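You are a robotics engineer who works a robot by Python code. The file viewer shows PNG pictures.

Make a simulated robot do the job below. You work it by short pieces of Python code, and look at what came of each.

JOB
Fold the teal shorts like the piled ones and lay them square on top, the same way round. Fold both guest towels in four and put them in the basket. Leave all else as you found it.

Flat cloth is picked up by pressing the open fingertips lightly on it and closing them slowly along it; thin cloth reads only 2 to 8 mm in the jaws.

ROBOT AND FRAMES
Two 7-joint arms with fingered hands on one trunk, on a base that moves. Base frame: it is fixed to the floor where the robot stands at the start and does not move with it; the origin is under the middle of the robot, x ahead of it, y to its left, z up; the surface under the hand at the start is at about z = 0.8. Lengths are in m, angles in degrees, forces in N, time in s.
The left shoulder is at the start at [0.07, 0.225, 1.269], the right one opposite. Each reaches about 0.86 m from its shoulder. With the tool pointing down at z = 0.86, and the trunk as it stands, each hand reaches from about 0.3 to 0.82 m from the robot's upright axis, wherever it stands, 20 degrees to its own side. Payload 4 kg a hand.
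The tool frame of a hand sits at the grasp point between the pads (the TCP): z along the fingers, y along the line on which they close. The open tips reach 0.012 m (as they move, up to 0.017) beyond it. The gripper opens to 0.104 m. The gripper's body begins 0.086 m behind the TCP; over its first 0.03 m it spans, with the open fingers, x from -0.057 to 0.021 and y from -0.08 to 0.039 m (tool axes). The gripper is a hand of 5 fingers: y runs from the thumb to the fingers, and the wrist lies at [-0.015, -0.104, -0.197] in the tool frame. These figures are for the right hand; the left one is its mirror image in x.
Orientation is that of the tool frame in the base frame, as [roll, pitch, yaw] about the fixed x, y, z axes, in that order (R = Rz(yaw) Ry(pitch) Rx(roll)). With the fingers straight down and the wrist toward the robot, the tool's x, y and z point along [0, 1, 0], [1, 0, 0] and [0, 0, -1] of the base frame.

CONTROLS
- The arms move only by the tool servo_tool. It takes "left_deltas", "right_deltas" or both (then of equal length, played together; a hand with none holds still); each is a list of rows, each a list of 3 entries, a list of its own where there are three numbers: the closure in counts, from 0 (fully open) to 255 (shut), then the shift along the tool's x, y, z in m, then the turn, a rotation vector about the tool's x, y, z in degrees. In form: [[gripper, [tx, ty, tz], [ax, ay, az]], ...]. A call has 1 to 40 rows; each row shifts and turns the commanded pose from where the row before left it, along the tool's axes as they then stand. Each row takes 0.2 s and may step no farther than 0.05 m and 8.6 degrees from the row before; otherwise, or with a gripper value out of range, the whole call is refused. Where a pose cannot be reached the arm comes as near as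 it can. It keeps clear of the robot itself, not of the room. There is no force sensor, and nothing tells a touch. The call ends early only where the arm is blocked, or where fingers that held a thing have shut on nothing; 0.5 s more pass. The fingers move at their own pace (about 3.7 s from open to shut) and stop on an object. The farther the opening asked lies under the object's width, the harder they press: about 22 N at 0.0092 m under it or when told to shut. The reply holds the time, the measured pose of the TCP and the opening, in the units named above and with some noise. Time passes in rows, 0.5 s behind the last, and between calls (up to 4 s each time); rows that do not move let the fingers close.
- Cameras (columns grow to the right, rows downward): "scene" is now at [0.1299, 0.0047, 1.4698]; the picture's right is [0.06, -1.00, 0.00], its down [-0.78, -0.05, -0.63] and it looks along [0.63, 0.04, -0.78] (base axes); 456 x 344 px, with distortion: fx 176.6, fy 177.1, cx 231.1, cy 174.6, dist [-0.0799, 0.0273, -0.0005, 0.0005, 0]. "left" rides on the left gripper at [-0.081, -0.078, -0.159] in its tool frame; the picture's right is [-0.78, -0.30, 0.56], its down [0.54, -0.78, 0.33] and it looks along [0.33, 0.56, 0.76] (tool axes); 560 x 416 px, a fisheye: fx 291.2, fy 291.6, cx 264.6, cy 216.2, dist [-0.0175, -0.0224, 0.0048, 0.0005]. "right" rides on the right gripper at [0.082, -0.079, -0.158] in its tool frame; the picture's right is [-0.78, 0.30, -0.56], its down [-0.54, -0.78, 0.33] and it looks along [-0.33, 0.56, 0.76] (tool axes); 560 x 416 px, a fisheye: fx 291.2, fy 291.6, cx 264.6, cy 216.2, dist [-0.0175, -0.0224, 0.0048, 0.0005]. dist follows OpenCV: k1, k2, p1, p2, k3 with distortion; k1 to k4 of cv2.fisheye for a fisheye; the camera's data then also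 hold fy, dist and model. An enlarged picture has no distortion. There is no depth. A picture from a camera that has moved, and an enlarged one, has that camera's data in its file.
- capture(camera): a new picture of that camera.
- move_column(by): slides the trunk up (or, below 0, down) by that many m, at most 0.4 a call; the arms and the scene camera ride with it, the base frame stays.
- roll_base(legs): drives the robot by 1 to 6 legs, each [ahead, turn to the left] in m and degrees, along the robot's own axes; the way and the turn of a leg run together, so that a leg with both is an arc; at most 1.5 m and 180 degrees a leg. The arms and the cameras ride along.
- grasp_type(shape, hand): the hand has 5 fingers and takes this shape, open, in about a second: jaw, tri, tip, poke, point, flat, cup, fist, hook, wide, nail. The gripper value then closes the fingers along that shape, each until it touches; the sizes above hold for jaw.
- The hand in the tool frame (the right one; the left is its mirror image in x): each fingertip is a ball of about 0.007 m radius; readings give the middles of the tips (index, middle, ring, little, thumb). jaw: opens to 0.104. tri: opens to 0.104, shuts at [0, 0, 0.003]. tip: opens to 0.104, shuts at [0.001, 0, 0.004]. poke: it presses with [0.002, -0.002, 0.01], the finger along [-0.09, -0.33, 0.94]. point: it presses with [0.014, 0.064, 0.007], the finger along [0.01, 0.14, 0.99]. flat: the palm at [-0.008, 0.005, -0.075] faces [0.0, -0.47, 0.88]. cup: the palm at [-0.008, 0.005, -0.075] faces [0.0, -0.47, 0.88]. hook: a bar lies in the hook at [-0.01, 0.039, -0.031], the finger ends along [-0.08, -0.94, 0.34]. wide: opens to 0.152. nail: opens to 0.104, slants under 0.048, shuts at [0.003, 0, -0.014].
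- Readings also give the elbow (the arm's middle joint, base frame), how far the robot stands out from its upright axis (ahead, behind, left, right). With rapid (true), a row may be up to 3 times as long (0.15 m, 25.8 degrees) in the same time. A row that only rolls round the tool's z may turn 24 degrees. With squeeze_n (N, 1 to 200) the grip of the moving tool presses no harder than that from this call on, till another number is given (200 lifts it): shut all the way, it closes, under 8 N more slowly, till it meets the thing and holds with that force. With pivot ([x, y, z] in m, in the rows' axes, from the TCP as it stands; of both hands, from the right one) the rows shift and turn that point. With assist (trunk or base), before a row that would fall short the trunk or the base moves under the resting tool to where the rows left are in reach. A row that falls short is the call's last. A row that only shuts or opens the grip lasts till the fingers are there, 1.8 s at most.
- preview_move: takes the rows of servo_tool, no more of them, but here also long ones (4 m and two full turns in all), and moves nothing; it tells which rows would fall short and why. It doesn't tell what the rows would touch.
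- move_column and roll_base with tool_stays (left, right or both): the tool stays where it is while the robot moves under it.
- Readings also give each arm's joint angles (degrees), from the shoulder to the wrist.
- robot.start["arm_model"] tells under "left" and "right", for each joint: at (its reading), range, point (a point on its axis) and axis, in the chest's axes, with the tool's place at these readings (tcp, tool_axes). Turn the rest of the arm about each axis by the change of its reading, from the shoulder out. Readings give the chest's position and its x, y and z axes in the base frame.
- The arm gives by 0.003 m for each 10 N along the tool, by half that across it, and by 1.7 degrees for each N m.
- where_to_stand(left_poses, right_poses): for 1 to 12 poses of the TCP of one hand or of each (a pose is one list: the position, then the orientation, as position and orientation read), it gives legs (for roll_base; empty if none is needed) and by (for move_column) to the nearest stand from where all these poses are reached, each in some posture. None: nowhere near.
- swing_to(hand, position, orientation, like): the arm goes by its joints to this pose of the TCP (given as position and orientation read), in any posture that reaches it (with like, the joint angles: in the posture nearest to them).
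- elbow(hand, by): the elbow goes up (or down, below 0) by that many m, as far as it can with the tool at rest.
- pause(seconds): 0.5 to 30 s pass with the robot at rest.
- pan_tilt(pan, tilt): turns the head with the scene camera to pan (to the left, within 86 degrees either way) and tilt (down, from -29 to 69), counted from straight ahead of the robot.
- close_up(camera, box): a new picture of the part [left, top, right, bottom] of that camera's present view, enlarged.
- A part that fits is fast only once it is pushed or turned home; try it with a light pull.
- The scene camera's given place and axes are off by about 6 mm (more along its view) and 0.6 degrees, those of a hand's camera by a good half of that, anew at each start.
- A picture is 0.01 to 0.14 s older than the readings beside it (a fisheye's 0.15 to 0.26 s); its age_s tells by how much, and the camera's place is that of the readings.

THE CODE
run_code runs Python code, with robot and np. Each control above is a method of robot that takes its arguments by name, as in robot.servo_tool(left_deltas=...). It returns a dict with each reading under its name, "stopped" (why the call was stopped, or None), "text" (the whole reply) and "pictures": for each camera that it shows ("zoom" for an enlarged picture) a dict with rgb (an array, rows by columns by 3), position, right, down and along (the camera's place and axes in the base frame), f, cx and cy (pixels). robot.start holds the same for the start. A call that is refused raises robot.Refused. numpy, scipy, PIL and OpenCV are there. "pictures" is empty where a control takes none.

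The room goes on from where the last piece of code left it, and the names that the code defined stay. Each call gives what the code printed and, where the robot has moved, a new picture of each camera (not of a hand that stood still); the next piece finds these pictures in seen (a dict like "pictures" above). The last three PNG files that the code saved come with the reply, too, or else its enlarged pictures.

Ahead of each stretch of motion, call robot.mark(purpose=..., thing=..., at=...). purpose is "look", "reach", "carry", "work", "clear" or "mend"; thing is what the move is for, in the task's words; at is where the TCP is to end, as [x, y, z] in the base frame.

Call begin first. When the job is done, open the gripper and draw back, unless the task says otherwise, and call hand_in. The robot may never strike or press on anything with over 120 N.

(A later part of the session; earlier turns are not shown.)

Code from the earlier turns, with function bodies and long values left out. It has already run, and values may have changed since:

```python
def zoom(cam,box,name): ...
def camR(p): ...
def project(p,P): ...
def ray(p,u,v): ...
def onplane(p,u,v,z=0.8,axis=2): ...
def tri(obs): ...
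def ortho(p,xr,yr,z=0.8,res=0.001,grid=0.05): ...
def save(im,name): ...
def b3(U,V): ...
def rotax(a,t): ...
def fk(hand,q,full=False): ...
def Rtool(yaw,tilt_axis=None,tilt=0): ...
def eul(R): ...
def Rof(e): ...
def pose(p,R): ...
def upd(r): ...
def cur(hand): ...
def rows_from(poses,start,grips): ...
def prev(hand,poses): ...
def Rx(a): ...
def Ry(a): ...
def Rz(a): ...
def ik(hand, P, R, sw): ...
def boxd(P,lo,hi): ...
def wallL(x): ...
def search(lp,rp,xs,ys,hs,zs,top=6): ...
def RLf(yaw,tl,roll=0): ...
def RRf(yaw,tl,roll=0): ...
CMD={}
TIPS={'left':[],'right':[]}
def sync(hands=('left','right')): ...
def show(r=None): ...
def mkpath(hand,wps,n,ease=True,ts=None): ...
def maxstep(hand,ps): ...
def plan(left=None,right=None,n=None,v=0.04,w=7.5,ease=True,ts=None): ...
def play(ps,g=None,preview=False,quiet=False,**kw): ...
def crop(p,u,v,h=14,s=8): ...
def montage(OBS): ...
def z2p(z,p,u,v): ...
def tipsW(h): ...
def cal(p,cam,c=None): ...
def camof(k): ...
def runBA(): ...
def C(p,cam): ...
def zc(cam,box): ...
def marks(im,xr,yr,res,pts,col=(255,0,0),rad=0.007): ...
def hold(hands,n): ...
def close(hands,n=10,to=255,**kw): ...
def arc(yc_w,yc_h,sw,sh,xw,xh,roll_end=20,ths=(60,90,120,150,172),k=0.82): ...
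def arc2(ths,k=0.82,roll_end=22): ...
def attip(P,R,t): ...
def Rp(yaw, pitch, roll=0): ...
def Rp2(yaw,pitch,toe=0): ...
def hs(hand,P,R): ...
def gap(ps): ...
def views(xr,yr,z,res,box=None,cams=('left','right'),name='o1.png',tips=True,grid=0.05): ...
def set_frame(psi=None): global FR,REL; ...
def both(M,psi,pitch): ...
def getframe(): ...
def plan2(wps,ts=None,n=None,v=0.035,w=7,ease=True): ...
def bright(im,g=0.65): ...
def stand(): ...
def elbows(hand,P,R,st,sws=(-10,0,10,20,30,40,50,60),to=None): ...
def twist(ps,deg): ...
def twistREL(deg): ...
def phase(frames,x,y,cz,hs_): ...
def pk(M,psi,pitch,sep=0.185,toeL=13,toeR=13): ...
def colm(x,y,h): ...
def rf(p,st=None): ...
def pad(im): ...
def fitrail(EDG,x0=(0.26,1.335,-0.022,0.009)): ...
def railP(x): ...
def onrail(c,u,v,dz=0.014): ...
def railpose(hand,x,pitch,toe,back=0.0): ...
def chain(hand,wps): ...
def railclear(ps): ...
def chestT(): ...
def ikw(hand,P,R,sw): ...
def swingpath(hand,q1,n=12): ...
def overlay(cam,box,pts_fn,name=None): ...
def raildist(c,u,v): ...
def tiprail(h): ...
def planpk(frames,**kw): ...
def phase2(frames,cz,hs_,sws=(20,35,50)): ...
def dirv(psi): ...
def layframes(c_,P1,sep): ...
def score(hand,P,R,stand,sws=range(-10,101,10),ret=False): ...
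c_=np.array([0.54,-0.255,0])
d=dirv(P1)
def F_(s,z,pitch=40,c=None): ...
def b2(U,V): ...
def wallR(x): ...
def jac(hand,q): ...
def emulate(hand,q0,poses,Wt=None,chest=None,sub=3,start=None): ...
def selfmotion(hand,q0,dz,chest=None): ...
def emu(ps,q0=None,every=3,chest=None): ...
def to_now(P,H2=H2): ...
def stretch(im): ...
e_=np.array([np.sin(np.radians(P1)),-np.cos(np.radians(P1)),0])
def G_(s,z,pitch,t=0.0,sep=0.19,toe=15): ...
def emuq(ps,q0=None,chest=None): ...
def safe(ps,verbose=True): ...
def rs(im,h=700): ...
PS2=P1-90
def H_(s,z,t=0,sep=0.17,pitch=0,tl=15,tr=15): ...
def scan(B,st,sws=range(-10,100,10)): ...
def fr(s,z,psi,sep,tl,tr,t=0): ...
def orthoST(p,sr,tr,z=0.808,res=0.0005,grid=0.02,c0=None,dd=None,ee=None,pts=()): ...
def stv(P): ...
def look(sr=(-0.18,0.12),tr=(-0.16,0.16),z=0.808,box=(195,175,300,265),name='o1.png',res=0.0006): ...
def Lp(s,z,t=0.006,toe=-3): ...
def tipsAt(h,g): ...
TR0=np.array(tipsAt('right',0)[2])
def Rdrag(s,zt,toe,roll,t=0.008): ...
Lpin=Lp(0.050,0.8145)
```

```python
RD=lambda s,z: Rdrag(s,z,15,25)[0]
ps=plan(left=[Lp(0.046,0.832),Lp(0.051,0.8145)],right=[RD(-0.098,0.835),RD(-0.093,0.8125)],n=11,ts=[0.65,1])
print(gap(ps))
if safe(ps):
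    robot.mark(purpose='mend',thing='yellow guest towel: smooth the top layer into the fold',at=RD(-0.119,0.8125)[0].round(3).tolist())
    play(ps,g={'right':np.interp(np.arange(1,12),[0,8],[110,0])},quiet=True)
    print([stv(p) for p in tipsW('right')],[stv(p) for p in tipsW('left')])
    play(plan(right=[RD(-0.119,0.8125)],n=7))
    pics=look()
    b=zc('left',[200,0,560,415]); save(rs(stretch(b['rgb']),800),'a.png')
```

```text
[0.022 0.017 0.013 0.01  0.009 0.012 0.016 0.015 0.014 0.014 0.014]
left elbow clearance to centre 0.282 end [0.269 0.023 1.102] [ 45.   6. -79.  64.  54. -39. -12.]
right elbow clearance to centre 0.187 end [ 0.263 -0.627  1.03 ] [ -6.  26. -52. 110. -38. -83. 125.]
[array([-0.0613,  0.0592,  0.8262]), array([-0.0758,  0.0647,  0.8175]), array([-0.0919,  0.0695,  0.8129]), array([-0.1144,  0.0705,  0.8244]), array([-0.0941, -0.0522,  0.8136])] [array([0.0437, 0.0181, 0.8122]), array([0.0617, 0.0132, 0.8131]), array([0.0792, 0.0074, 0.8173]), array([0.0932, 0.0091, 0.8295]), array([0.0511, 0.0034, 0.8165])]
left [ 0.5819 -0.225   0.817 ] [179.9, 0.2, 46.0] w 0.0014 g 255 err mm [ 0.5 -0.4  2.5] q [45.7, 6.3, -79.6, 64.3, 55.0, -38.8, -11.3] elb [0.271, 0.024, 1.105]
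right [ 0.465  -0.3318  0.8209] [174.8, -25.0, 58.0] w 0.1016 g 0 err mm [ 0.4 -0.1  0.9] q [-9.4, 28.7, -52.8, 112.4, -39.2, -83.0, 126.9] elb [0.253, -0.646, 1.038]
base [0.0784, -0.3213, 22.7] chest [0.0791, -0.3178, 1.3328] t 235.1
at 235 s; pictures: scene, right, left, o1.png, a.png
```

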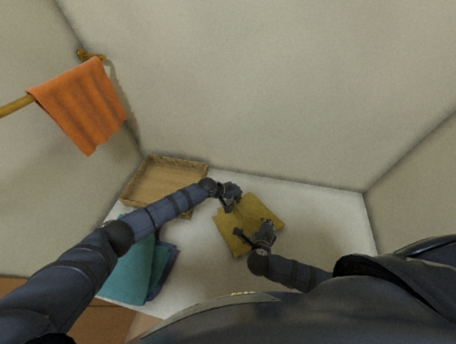

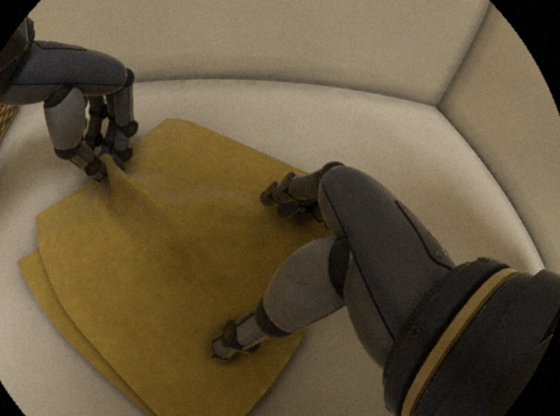

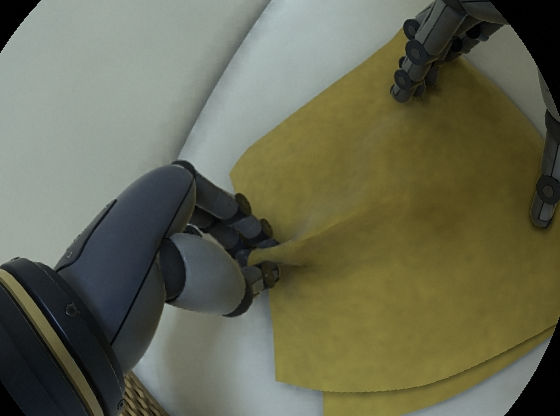

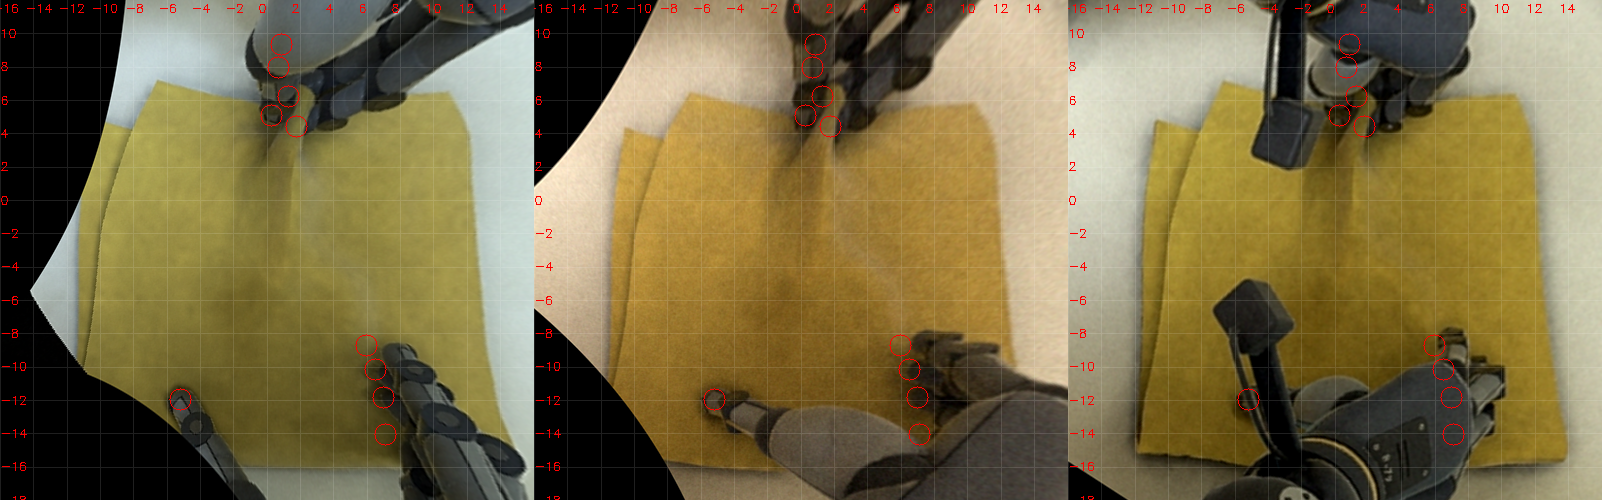

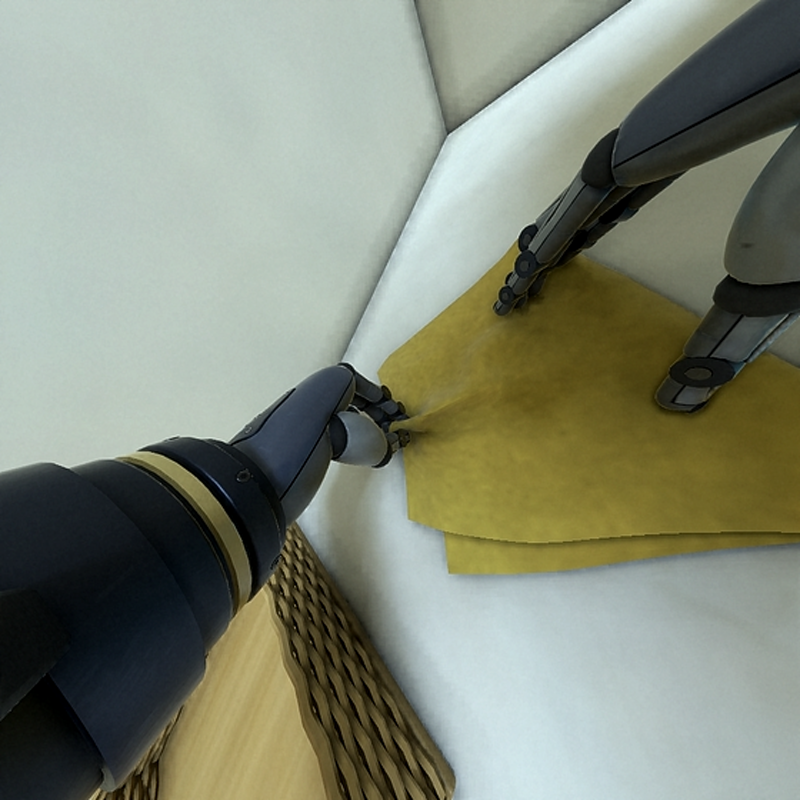

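```python
robot.mark(purpose='mend',thing='yellow guest towel: spread the hem flat',at=Lp(0.050,0.8125,t=0.0)[0].round(3).tolist())
ps=plan(left=[Lp(0.051,0.8135,t=0.005),Lp(0.050,0.8122,t=0.0)],n=15,ease=False,ts=[0.25,1])
play(ps,g={'left':np.linspace(255,55,16)[1:]})
pics=look(sr=(-0.19,0.11))
```

```text
left [ 0.5774 -0.2205  0.8145] [-179.8, 0.1, 46.1] w 0.086 g 55 err mm [0.8 0.4 2.3] q [45.3, 7.2, -79.6, 65.3, 54.4, -38.9, -10.8] elb [0.267, 0.029, 1.104]
right [ 0.4649 -0.3319  0.8208] [174.8, -24.9, 58.1] w 0.0912 g 0 err mm [ 0.3 -0.2  0.8] q [-9.4, 28.7, -52.8, 112.4, -39.2, -83.0, 126.9] elb [0.253, -0.646, 1.038]
base [0.0784, -0.3213, 22.7] chest [0.0791, -0.318, 1.3328] t 240.4
at 241 s; pictures: scene, right, left, o1.png
```

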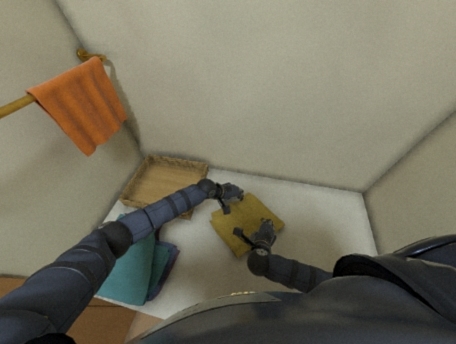

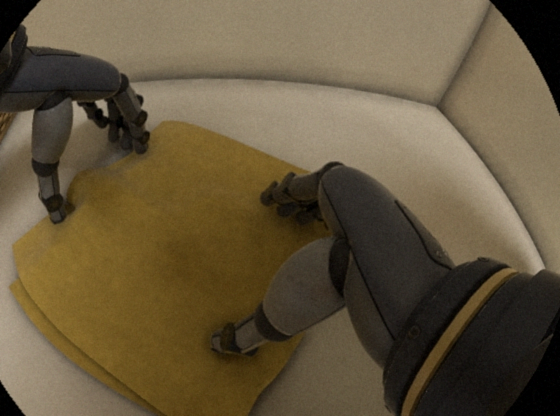

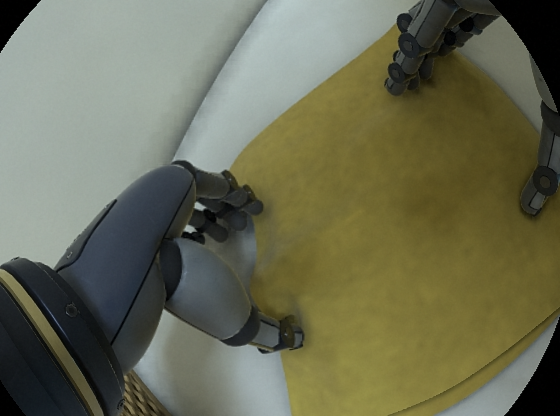

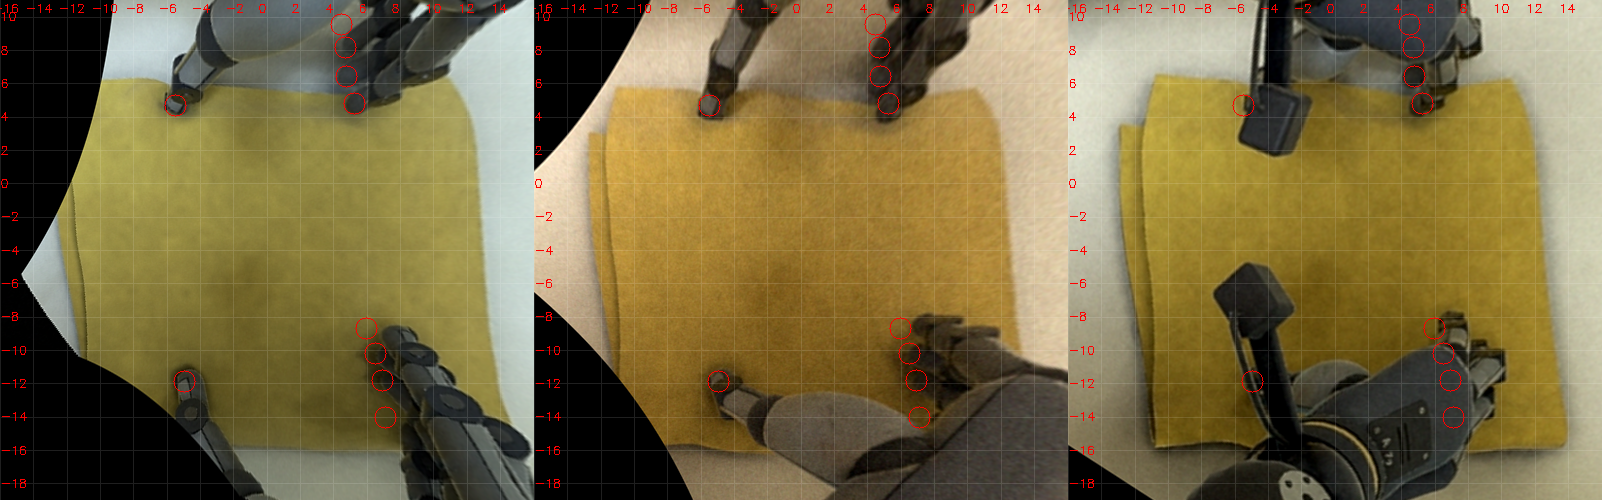

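```python
a=zc('left',[200,100,340,240]); b=zc('right',[90,90,230,200]); c=zc('right',[0,150,130,340]); s_=zc('scene',[205,180,290,262])
save(np.hstack([rs(stretch(a['rgb']),600),rs(stretch(b['rgb']),600)]),'a.png'); save(np.hstack([rs(stretch(c['rgb']),700),rs(stretch(s_['rgb']),700)]),'b.png')
print([stv(p) for p in tipsW('left')])
```

```text
[array([0.0479, 0.0525, 0.8103]), array([0.0643, 0.0476, 0.8107]), array([0.0815, 0.0474, 0.8142]), array([0.0952, 0.0449, 0.8285]), array([ 0.0468, -0.0548,  0.8121])]
at 243 s; pictures: a.png, b.png
```

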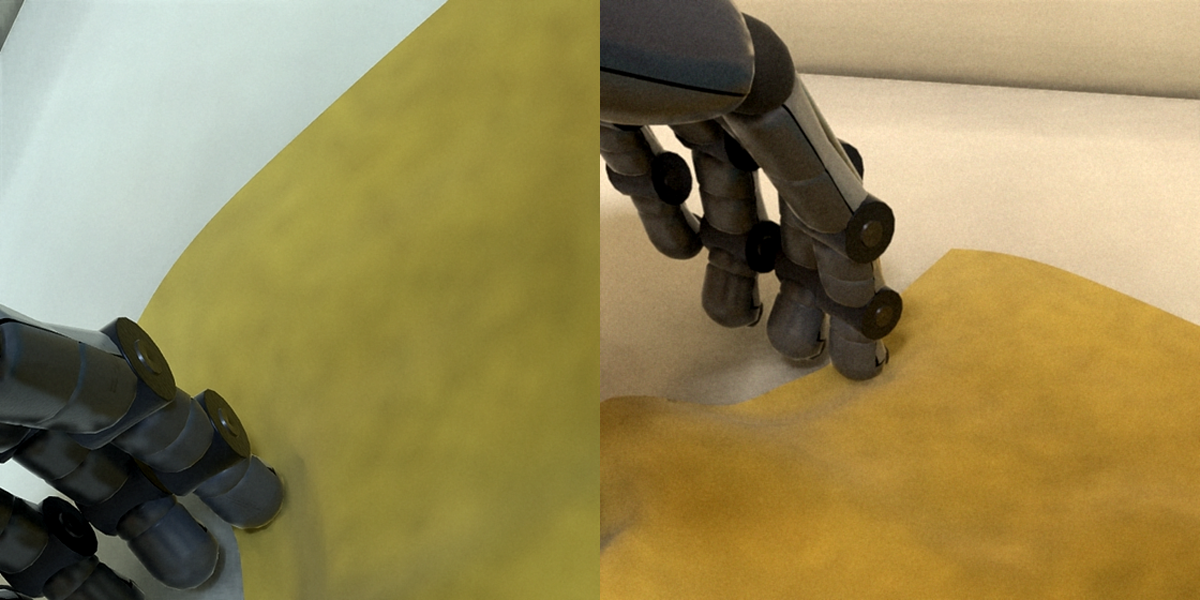

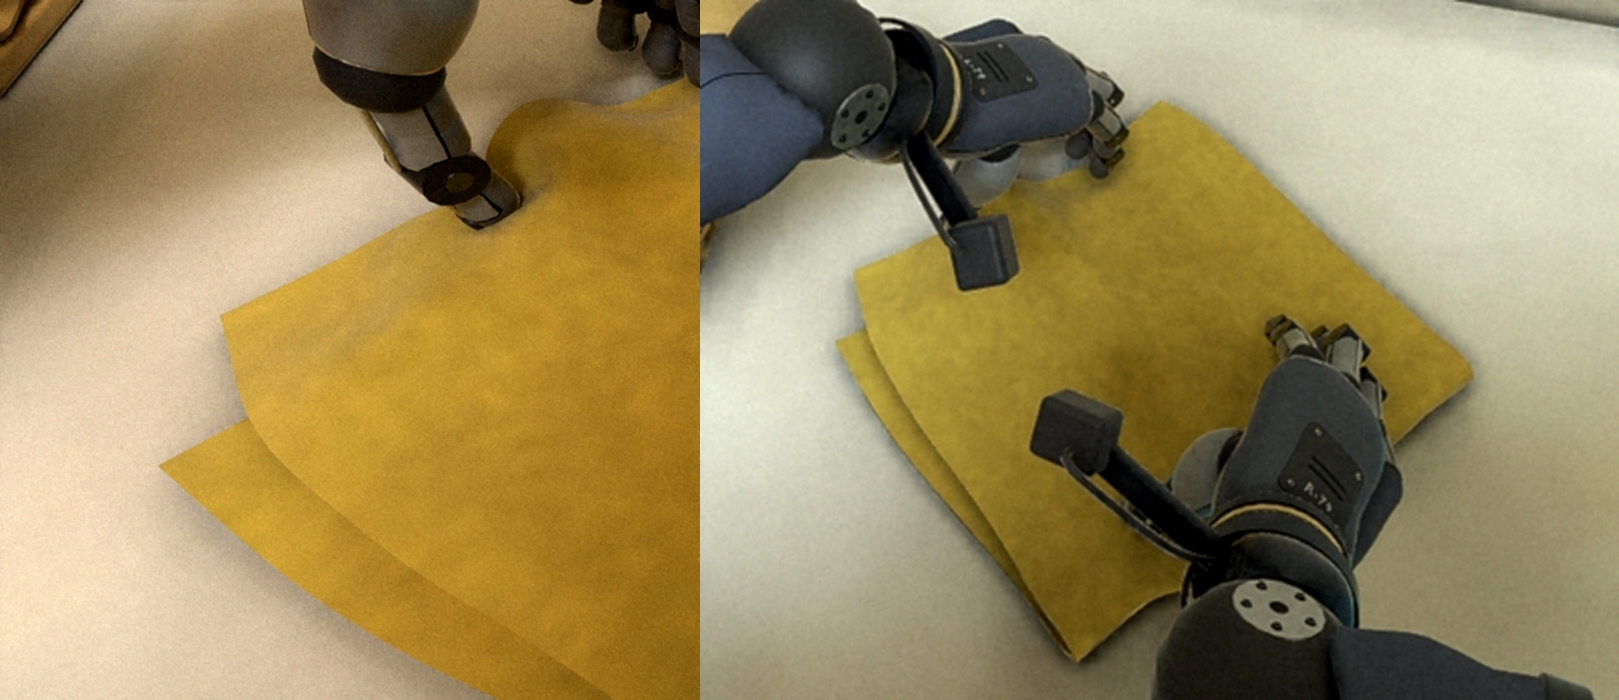

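```python
robot.mark(purpose='mend',thing='yellow guest towel: level the hems',at=Lp(0.033,0.8128)[0].round(3).tolist())
wp=[Lp(0.052,0.821,t=0.002,toe=-1),Lp(0.0555,0.8195,t=0.003,toe=2),Lp(0.0555,0.8128,t=0.003,toe=2),Lp(0.034,0.8132,t=0.003,toe=2)]
ps=plan(left=wp,n=13,ease=False,ts=[2/13,4/13,6/13,1])
print(gap(ps))
play(ps,g={'left':np.interp(np.arange(1,14),[0,1,5],[55,55,10])})
print([stv(p) for p in tipsW('left')])
pics=look(sr=(-0.19,0.11))
b=zc('right',[0,90,230,340]); save(rs(stretch(b['rgb']),800),'a.png')
```

```text
[0.038 0.04  0.044 0.047 0.048 0.049 0.048 0.047 0.044 0.041 0.037 0.033
 0.028]
left [ 0.568  -0.2326  0.814 ] [179.9, 0.0, 41.2] w 0.0954 g 10 err mm [1.1 1.4 0.8] q [45.2, 6.9, -80.3, 65.8, 57.9, -39.2, -16.7] elb [0.268, 0.027, 1.103]
right [ 0.4651 -0.3318  0.8208] [174.8, -24.9, 58.1] w 0.0928 g 0 err mm [ 0.5 -0.1  0.8] q [-9.5, 28.7, -52.8, 112.4, -39.1, -83.0, 126.9] elb [0.253, -0.646, 1.038]
base [0.0784, -0.3213, 22.7] chest [0.0794, -0.3177, 1.3328] t 246.3
[array([0.0285, 0.0591, 0.811 ]), array([0.0447, 0.0601, 0.8108]), array([0.0618, 0.0614, 0.8149]), array([0.0763, 0.0572, 0.832 ]), array([ 0.038 , -0.054 ,  0.8114])]
at 247 s; pictures: scene, left, o1.png, a.png
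```

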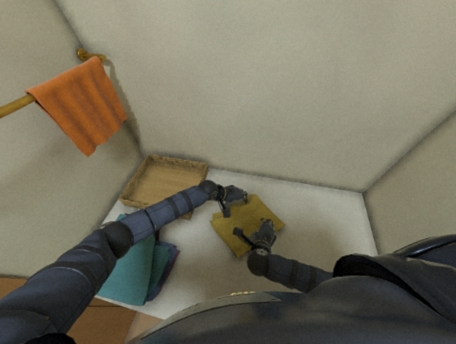

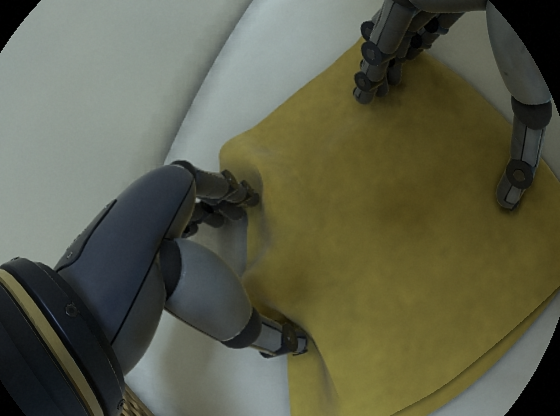

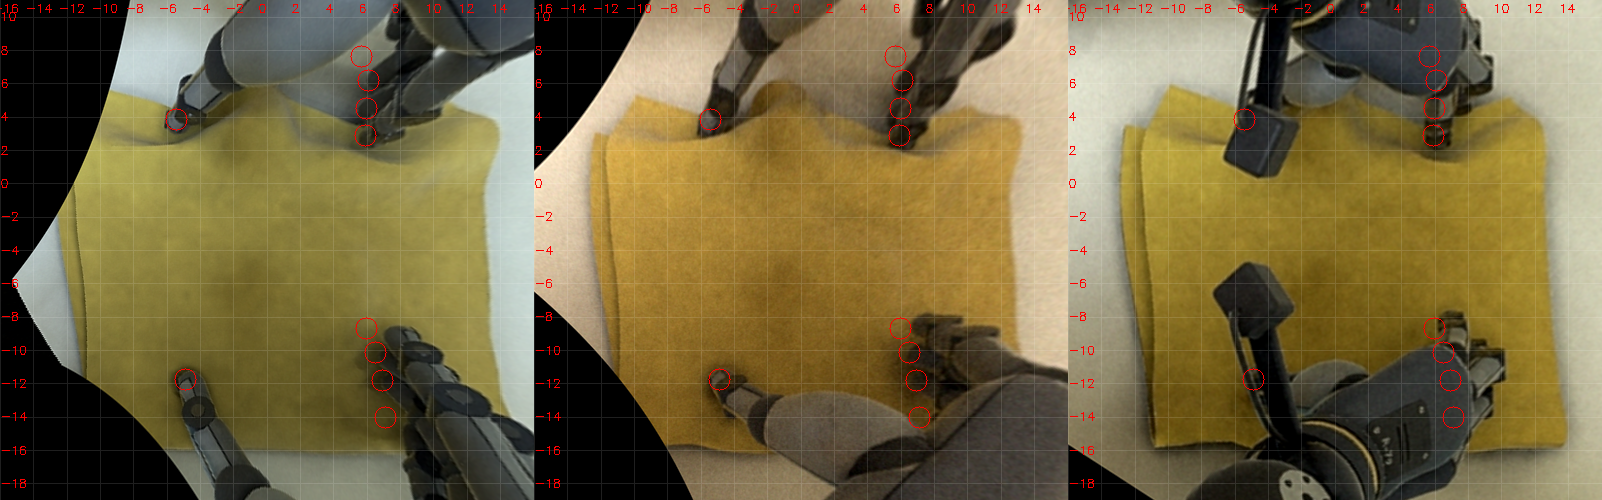

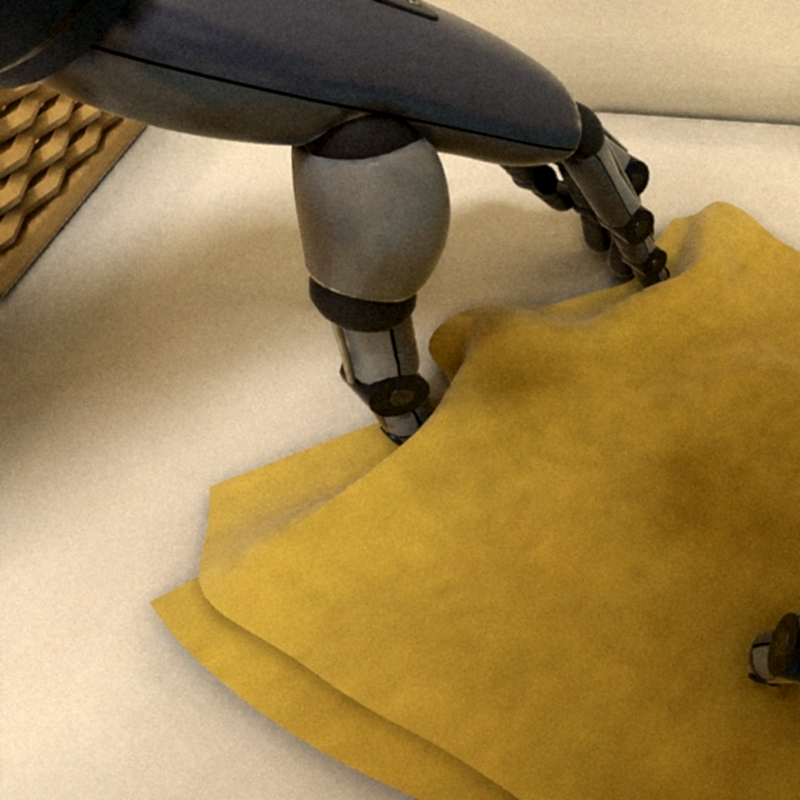

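```python
robot.mark(purpose='mend',thing='yellow guest towel: smooth the ruck toward the fold',at=Lp(-0.005,0.8195)[0].round(3).tolist())
ps=plan(left=[Lp(0.033,0.8195,t=0.003,toe=1),Lp(-0.005,0.8195,t=0.003,toe=-1)],right=[RD(-0.122,0.824),Rdrag(-0.155,0.835,15,20)[0]],n=10,ts=[0.25,1],ease=False)
print(gap(ps))
if safe(ps):
    play(ps)
    print([stv(p) for p in tipsW('left')])
    pics=look(sr=(-0.19,0.11))
    b=zc('right',[0,60,260,340]); save(rs(stretch(b['rgb']),800),'a.png')
```

```text
[0.028 0.029 0.029 0.028 0.027 0.025 0.023 0.02  0.017 0.014]
left elbow clearance to centre 0.269 end [0.252 0.026 1.089] [ 42.   8. -81.  75.  45. -42.  -2.]
right elbow clearance to centre 0.163 end [ 0.246 -0.665  1.048] [-12.  32. -53. 120. -37. -89. 122.]
left [ 0.5388 -0.2599  0.8198] [-179.9, 0.1, 43.8] w 0.0991 g 10 err mm [0.4 0.7 0.3] q [42.4, 8.1, -81.4, 74.6, 45.4, -41.9, -2.0] elb [0.254, 0.028, 1.092]
right [ 0.4391 -0.3562  0.8419] [176.1, -20.2, 58.1] w 0.0997 g 0 err mm [ 0.5 -0.4  0.5] q [-13.1, 31.4, -52.1, 120.5, -37.1, -88.8, 121.5] elb [0.243, -0.665, 1.048]
base [0.0784, -0.3213, 22.7] chest [0.0798, -0.3178, 1.3329] t 250.1
[array([-0.0092,  0.0583,  0.8157]), array([0.0066, 0.0599, 0.8159]), array([0.0245, 0.0602, 0.8205]), array([0.0384, 0.0569, 0.8368]), array([-0.0046, -0.0549,  0.8179])]
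at 250 s; pictures: scene, right, left, o1.png, a.png
```

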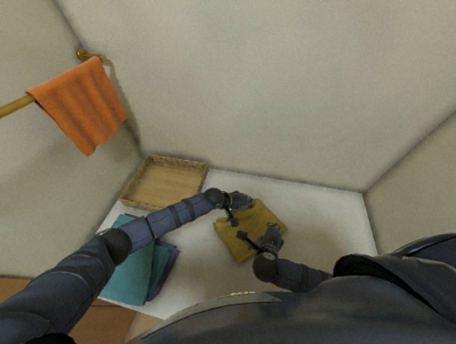

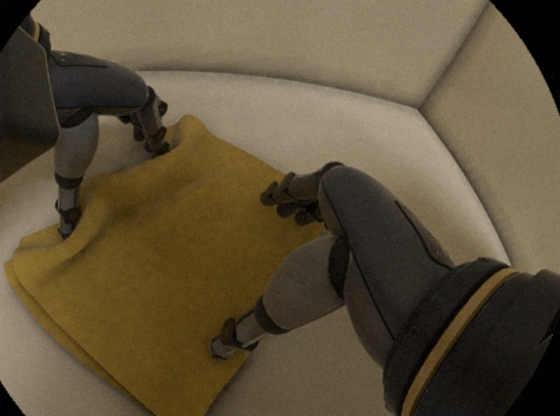

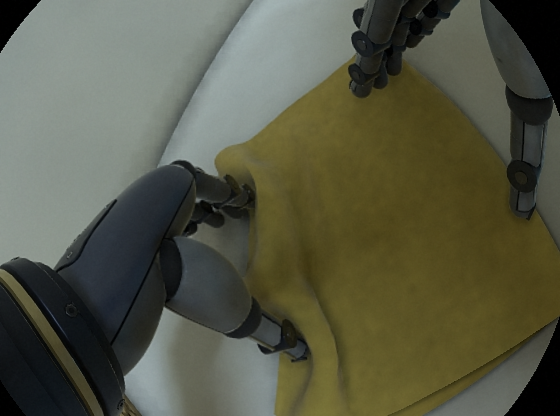

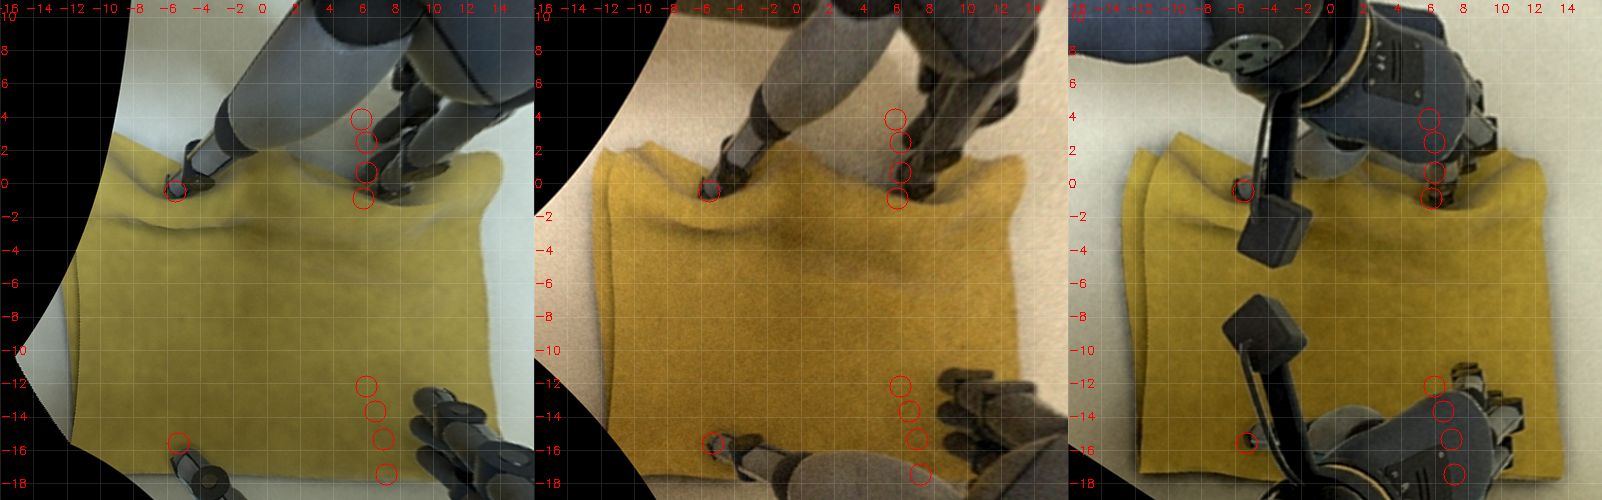

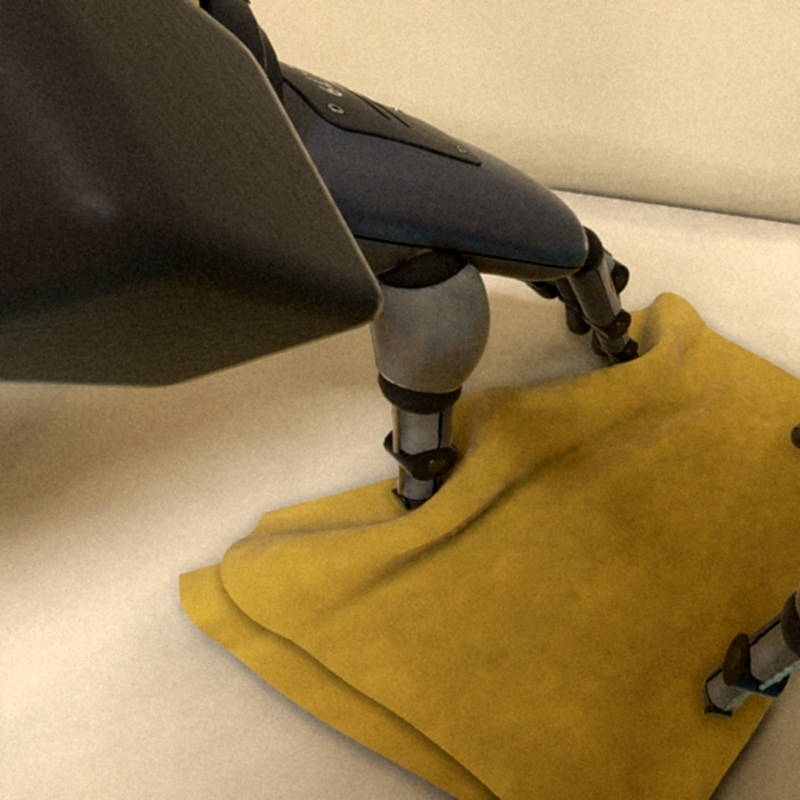

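```python
RD2=lambda s,z: Rdrag(s,z,18,30,t=0.006)[0]
psA=plan(left=[Lp(-0.006,0.836,t=0.003,toe=-2),Lp(-0.019,0.834,t=0.003,toe=-2),Lp(-0.019,0.8135,t=0.003,toe=-2)],right=[RD2(-0.148,0.835),RD2(-0.142,0.826),RD2(-0.141,0.8128)],n=10,ts=[0.3,0.55,1],ease=False)
print(gap(psA))
CMD0=dict(CMD)
for h in psA: CMD[h]=psA[h][-1]
psB=plan(right=[RD2(-0.188,0.8128)],n=12)
CMD.update(CMD0)
full={'left':psA['left']+[psA['left'][-1]]*12,'right':psA['right']+psB['right']}
if safe(full):
    robot.mark(purpose='mend',thing='yellow guest towel: draw the slack out into the fold',at=RD2(-0.188,0.8128)[0].round(3).tolist())
    play(full)
    print([stv(p) for p in tipsW('left')],[stv(p) for p in tipsW('right')])
    pics=look(sr=(-0.23,0.07),box=(195,185,300,275))
    b=zc('right',[0,60,260,340]); save(rs(stretch(b['rgb']),800),'a.png')
```

```text
[0.019 0.025 0.032 0.025 0.015 0.012 0.012 0.012 0.013 0.014]
left elbow clearance to centre 0.264 end [0.247 0.023 1.084] [ 40.   8. -81.  76.  41. -42.   2.]
right elbow clearance to centre 0.126 end [ 0.224 -0.701  1.072] [-20.  37. -55. 116. -51. -78. 140.]
left [ 0.5291 -0.2706  0.8188] [-179.8, 0.2, 44.8] w 0.0945 g 10 err mm [ 0.9 -0.4  5.3] q [40.9, 7.6, -81.1, 76.2, 41.6, -43.1, 1.4] elb [0.249, 0.023, 1.086]
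right [ 0.4132 -0.3775  0.8218] [173.2, -30.1, 61.0] w 0.0967 g 0 err mm [1.3 0.1 0.5] q [-19.8, 37.1, -55.7, 116.4, -50.5, -78.2, 139.8] elb [0.227, -0.701, 1.072]
base [0.0784, -0.3213, 22.7] chest [0.0785, -0.3181, 1.3326] t 255.7
[array([-0.0234,  0.054 ,  0.8142]), array([-0.0059,  0.0576,  0.815 ]), array([0.0108, 0.0512, 0.8182]), array([0.0253, 0.0515, 0.8335]), array([-0.0207, -0.0571,  0.8181])] [array([-0.1547,  0.0572,  0.8289]), array([-0.1682,  0.0632,  0.8188]), array([-0.1833,  0.0667,  0.8144]), array([-0.207 ,  0.0705,  0.8222]), array([-0.19  , -0.0535,  0.814 ])]
at 257 s; pictures: scene, right, left, o1.png, a.png
```

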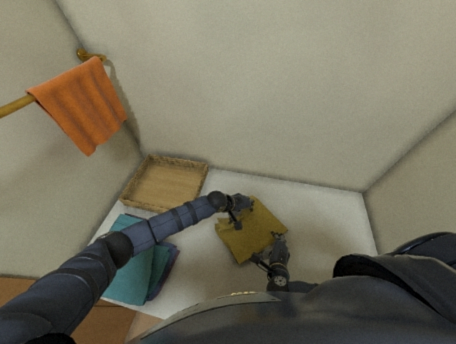

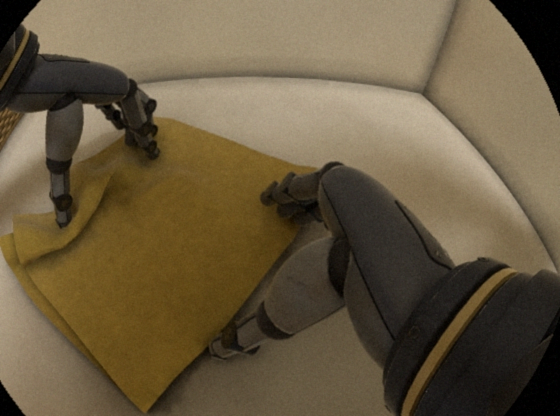

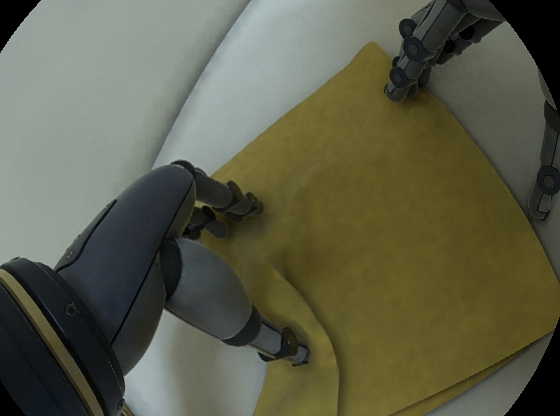

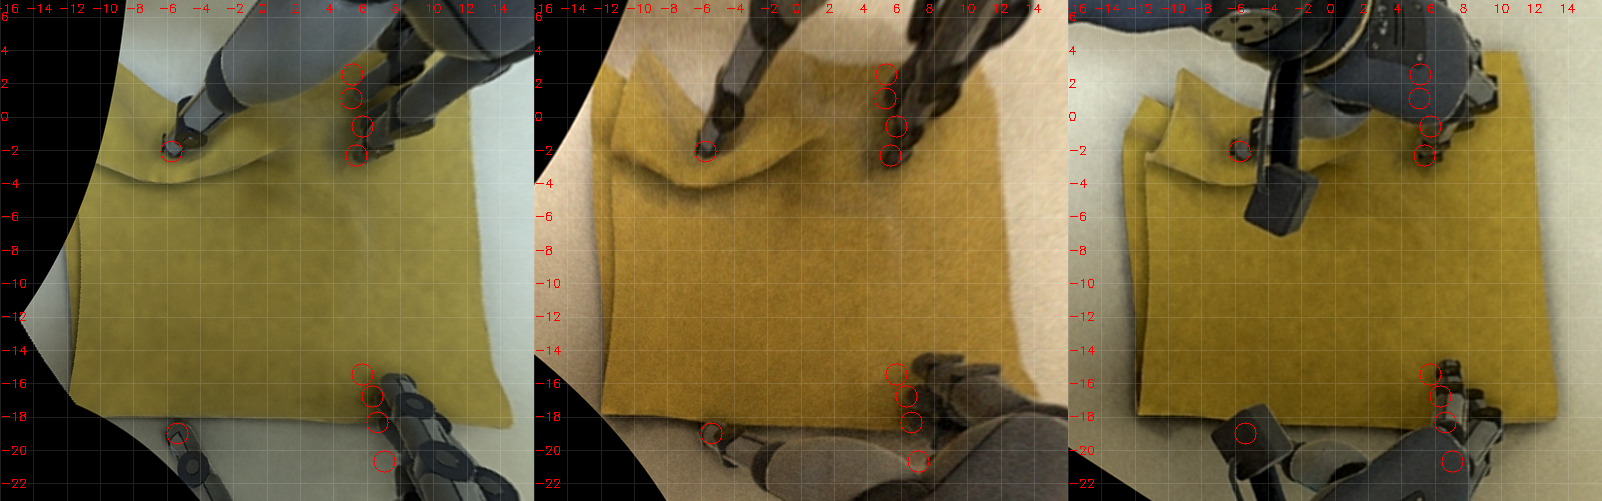

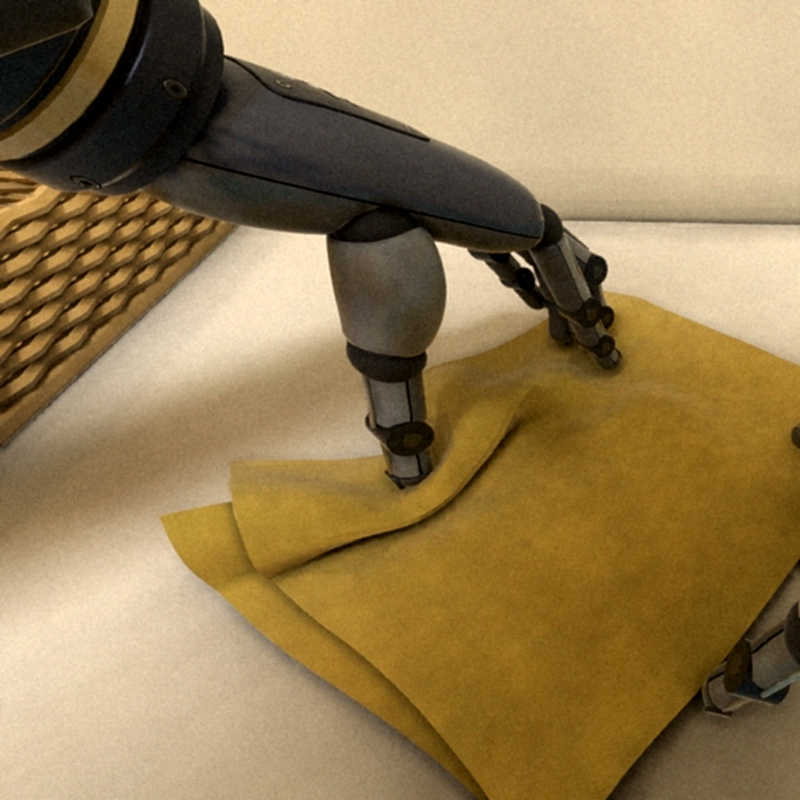

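```python
def tipsT(h,g):
    T=np.array(tipsAt('right',110)[2]) if g>50 else TR0.copy()
    if g>50: T[:,1]+=np.sign(T[:,1])*(110-g)*0.00022
    return T*([-1,1,1] if h=='left' else 1)
def hp(h,s,t,zt,toe,roll,g=100,psi=None,dth=0.0):
    psi=PS2 if psi is None else psi; sg=1 if h=='right' else -1; T=tipsT(h,g); best=None
    for pit in np.arange(-14,14,0.1):
        R=Rtool(90+psi+sg*toe)@Ry(np.radians(sg*roll))@Rx(np.radians(pit)); W=T@R.T
        e=abs(W[:4,2].min()-W[4,2]-dth)
        if best is None or e<best[0]: best=(e,R,W,pit)
    e,R,W,pit=best
    P=c_+s*d+t*e_; P[2]=zt-W[4,2]
    return (P,R)
for toe in (8,12,15):
  for roll in (5,7,10):
    L=hp('left',-0.012,0.0,0.8125,toe,roll); R_=hp('right',-0.167,0.006,0.8125,toe,roll)
    WL=tipsT('left',100)@L[1].T+L[0]; WR=tipsT('right',100)@R_[1].T+R_[0]
    print(toe,roll,gap({'left':[L],'right':[R_]}),'L s',[stv(p)[0] for p in WL[[0,1,2,4]]],'z',WL[[0,1,2,4],2].round(4),'R s',[stv(p)[0] for p in WR[[0,1,2,4]]],eul(L[1]) if 0 else '')
print(scan({'left':L,'right':R_},stand())['right'])
```

```text
8 5 [-0.01] L s [np.float64(-0.0237), np.float64(-0.0072), np.float64(0.0096), np.float64(-0.006)] z [0.8141 0.8125 0.8155 0.8125] R s [np.float64(-0.1553), np.float64(-0.1718), np.float64(-0.1886), np.float64(-0.173)] 
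8 7 [0.002] L s [np.float64(-0.0237), np.float64(-0.0074), np.float64(0.0096), np.float64(-0.0062)] z [0.8146 0.8124 0.8149 0.8125] R s [np.float64(-0.1553), np.float64(-0.1716), np.float64(-0.1886), np.float64(-0.1728)] 
8 10 [0.02] L s [np.float64(-0.0238), np.float64(-0.0076), np.float64(0.0095), np.float64(-0.0065)] z [0.8155 0.8125 0.814  0.8125] R s [np.float64(-0.1552), np.float64(-0.1714), np.float64(-0.1885), np.float64(-0.1725)] 
12 5 [0.004] L s [np.float64(-0.0263), np.float64(-0.01), np.float64(0.0066), np.float64(-0.0034)] z [0.8141 0.8125 0.8155 0.8125] R s [np.float64(-0.1527), np.float64(-0.169), np.float64(-0.1856), np.float64(-0.1756)] 
12 7 [0.016] L s [np.float64(-0.0263), np.float64(-0.0102), np.float64(0.0066), np.float64(-0.0035)] z [0.8146 0.8124 0.8149 0.8125] R s [np.float64(-0.1527), np.float64(-0.1688), np.float64(-0.1856), np.float64(-0.1755)] 
12 10 [0.034] L s [np.float64(-0.0264), np.float64(-0.0104), np.float64(0.0065), np.float64(-0.0038)] z [0.8155 0.8125 0.814  0.8125] R s [np.float64(-0.1526), np.float64(-0.1686), np.float64(-0.1855), np.float64(-0.1752)] 
15 5 [0.015] L s [np.float64(-0.0281), np.float64(-0.0121), np.float64(0.0043), np.float64(-0.0014)] z [0.8141 0.8125 0.8155 0.8125] R s [np.float64(-0.1509), np.float64(-0.1669), np.float64(-0.1833), np.float64(-0.1776)] 
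15 7 [0.026] L s [np.float64(-0.0282), np.float64(-0.0123), np.float64(0.0043), np.float64(-0.0016)] z [0.8146 0.8124 0.8149 0.8125] R s [np.float64(-0.1508), np.float64(-0.1667), np.float64(-0.1833), np.float64(-0.1774)] 
15 10 [0.044] L s [np.float64(-0.0283), np.float64(-0.0125), np.float64(0.0042), np.float64(-0.0018)] z [0.8155 0.8125 0.814  0.8125] R s [np.float64(-0.1507), np.float64(-0.1665), np.float64(-0.1832), np.float64(-0.1772)] 
[(-10, 22, np.float64(0.26), -67), (0, 26, np.float64(0.23), -73), (10, 26, np.float64(0.21), -79), (20, 26, np.float64(0.19), -85), (30, 24, np.float64(0.17), -90), (40, 19, np.float64(0.17), -95), (50, 15, np.float64(0.17), -99), (60, 12, np.float64(0.18), -102), (70, 10, np.float64(0.19), -104), (80, 9, np.float64(0.22), -105), (90, 9, np.float64(0.24), -105)]
at 257 s; pictures: none, as the robot has not moved
```

```python
Rg=lambda z: hp('right',-0.167,0.006,z,10,8)
Ld=lambda s,z: hp('left',s,-0.004,z,6,8,g=10,dth=0.009)
psA=plan(left=[Ld(-0.016,0.834),Ld(-0.007,0.830),Ld(-0.007,0.8125)],right=[Rdrag(-0.185,0.830,16,25,t=0.006)[0],Rg(0.828),Rg(0.8125)],n=11,ts=[0.27,0.62,1],ease=False)
print(gap(psA))
CMD0=dict(CMD)
for h in psA: CMD[h]=psA[h][-1]
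psB=plan(left=[Ld(0.026,0.812)],n=8)
CMD.update(CMD0)
full={'left':psA['left']+psB['left'],'right':psA['right']+[psA['right'][-1]]*8}
if safe(full):
    robot.mark(purpose='mend',thing='yellow guest towel: pull the pleat out',at=Ld(0.026,0.812)[0].round(3).tolist())
    play(full,g={'right':np.interp(np.arange(1,20),[0,1,8],[0,0,100])})
    print([stv(p) for p in tipsW('left')],[stv(p) for p in tipsW('right')])
    pics=look(sr=(-0.23,0.07),box=(195,185,300,275))
    b=zc('right',[0,60,260,340]); save(rs(stretch(b['rgb']),800),'a.png')
```

```text
[0.061 0.067 0.073 0.058 0.043 0.028 0.016 0.016 0.016 0.016 0.016]
left elbow clearance to centre 0.271 end [0.26  0.037 1.102] [ 45.   9. -78.  63.  80. -39. -36.]
right elbow clearance to centre 0.127 end [ 0.239 -0.642  1.035] [-11.  27. -50. 117. -31. -98. 115.]
left [ 0.5564 -0.2338  0.8211] [174.6, 8.1, 37.3] w 0.093 g 10 err mm [0.1 0.5 0.5] q [44.4, 9.0, -77.3, 63.8, 78.2, -39.1, -34.6] elb [0.26, 0.037, 1.101]
right [ 0.423  -0.3733  0.818 ] [178.1, -8.0, 53.3] w 0.0648 g 100 err mm [ 1.  -0.   1.1] q [-11.5, 26.9, -50.3, 116.7, -31.1, -98.0, 114.7] elb [0.24, -0.642, 1.035]
base [0.0784, -0.3213, 22.7] chest [0.0792, -0.318, 1.333] t 263.1
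[array([0.0154, 0.0501, 0.8235]), array([0.032 , 0.0544, 0.8204]), array([0.05  , 0.0552, 0.8224]), array([0.0668, 0.0536, 0.8388]), array([ 0.0308, -0.0578,  0.8144])] [array([-0.1528,  0.0434,  0.8156]), array([-0.1697,  0.0467,  0.814 ]), array([-0.1868,  0.0506,  0.8157]), array([-0.2031,  0.0551,  0.8251]), array([-0.1746, -0.0334,  0.8135])]
at 264 s; pictures: scene, right, left, o1.png, a.png
```

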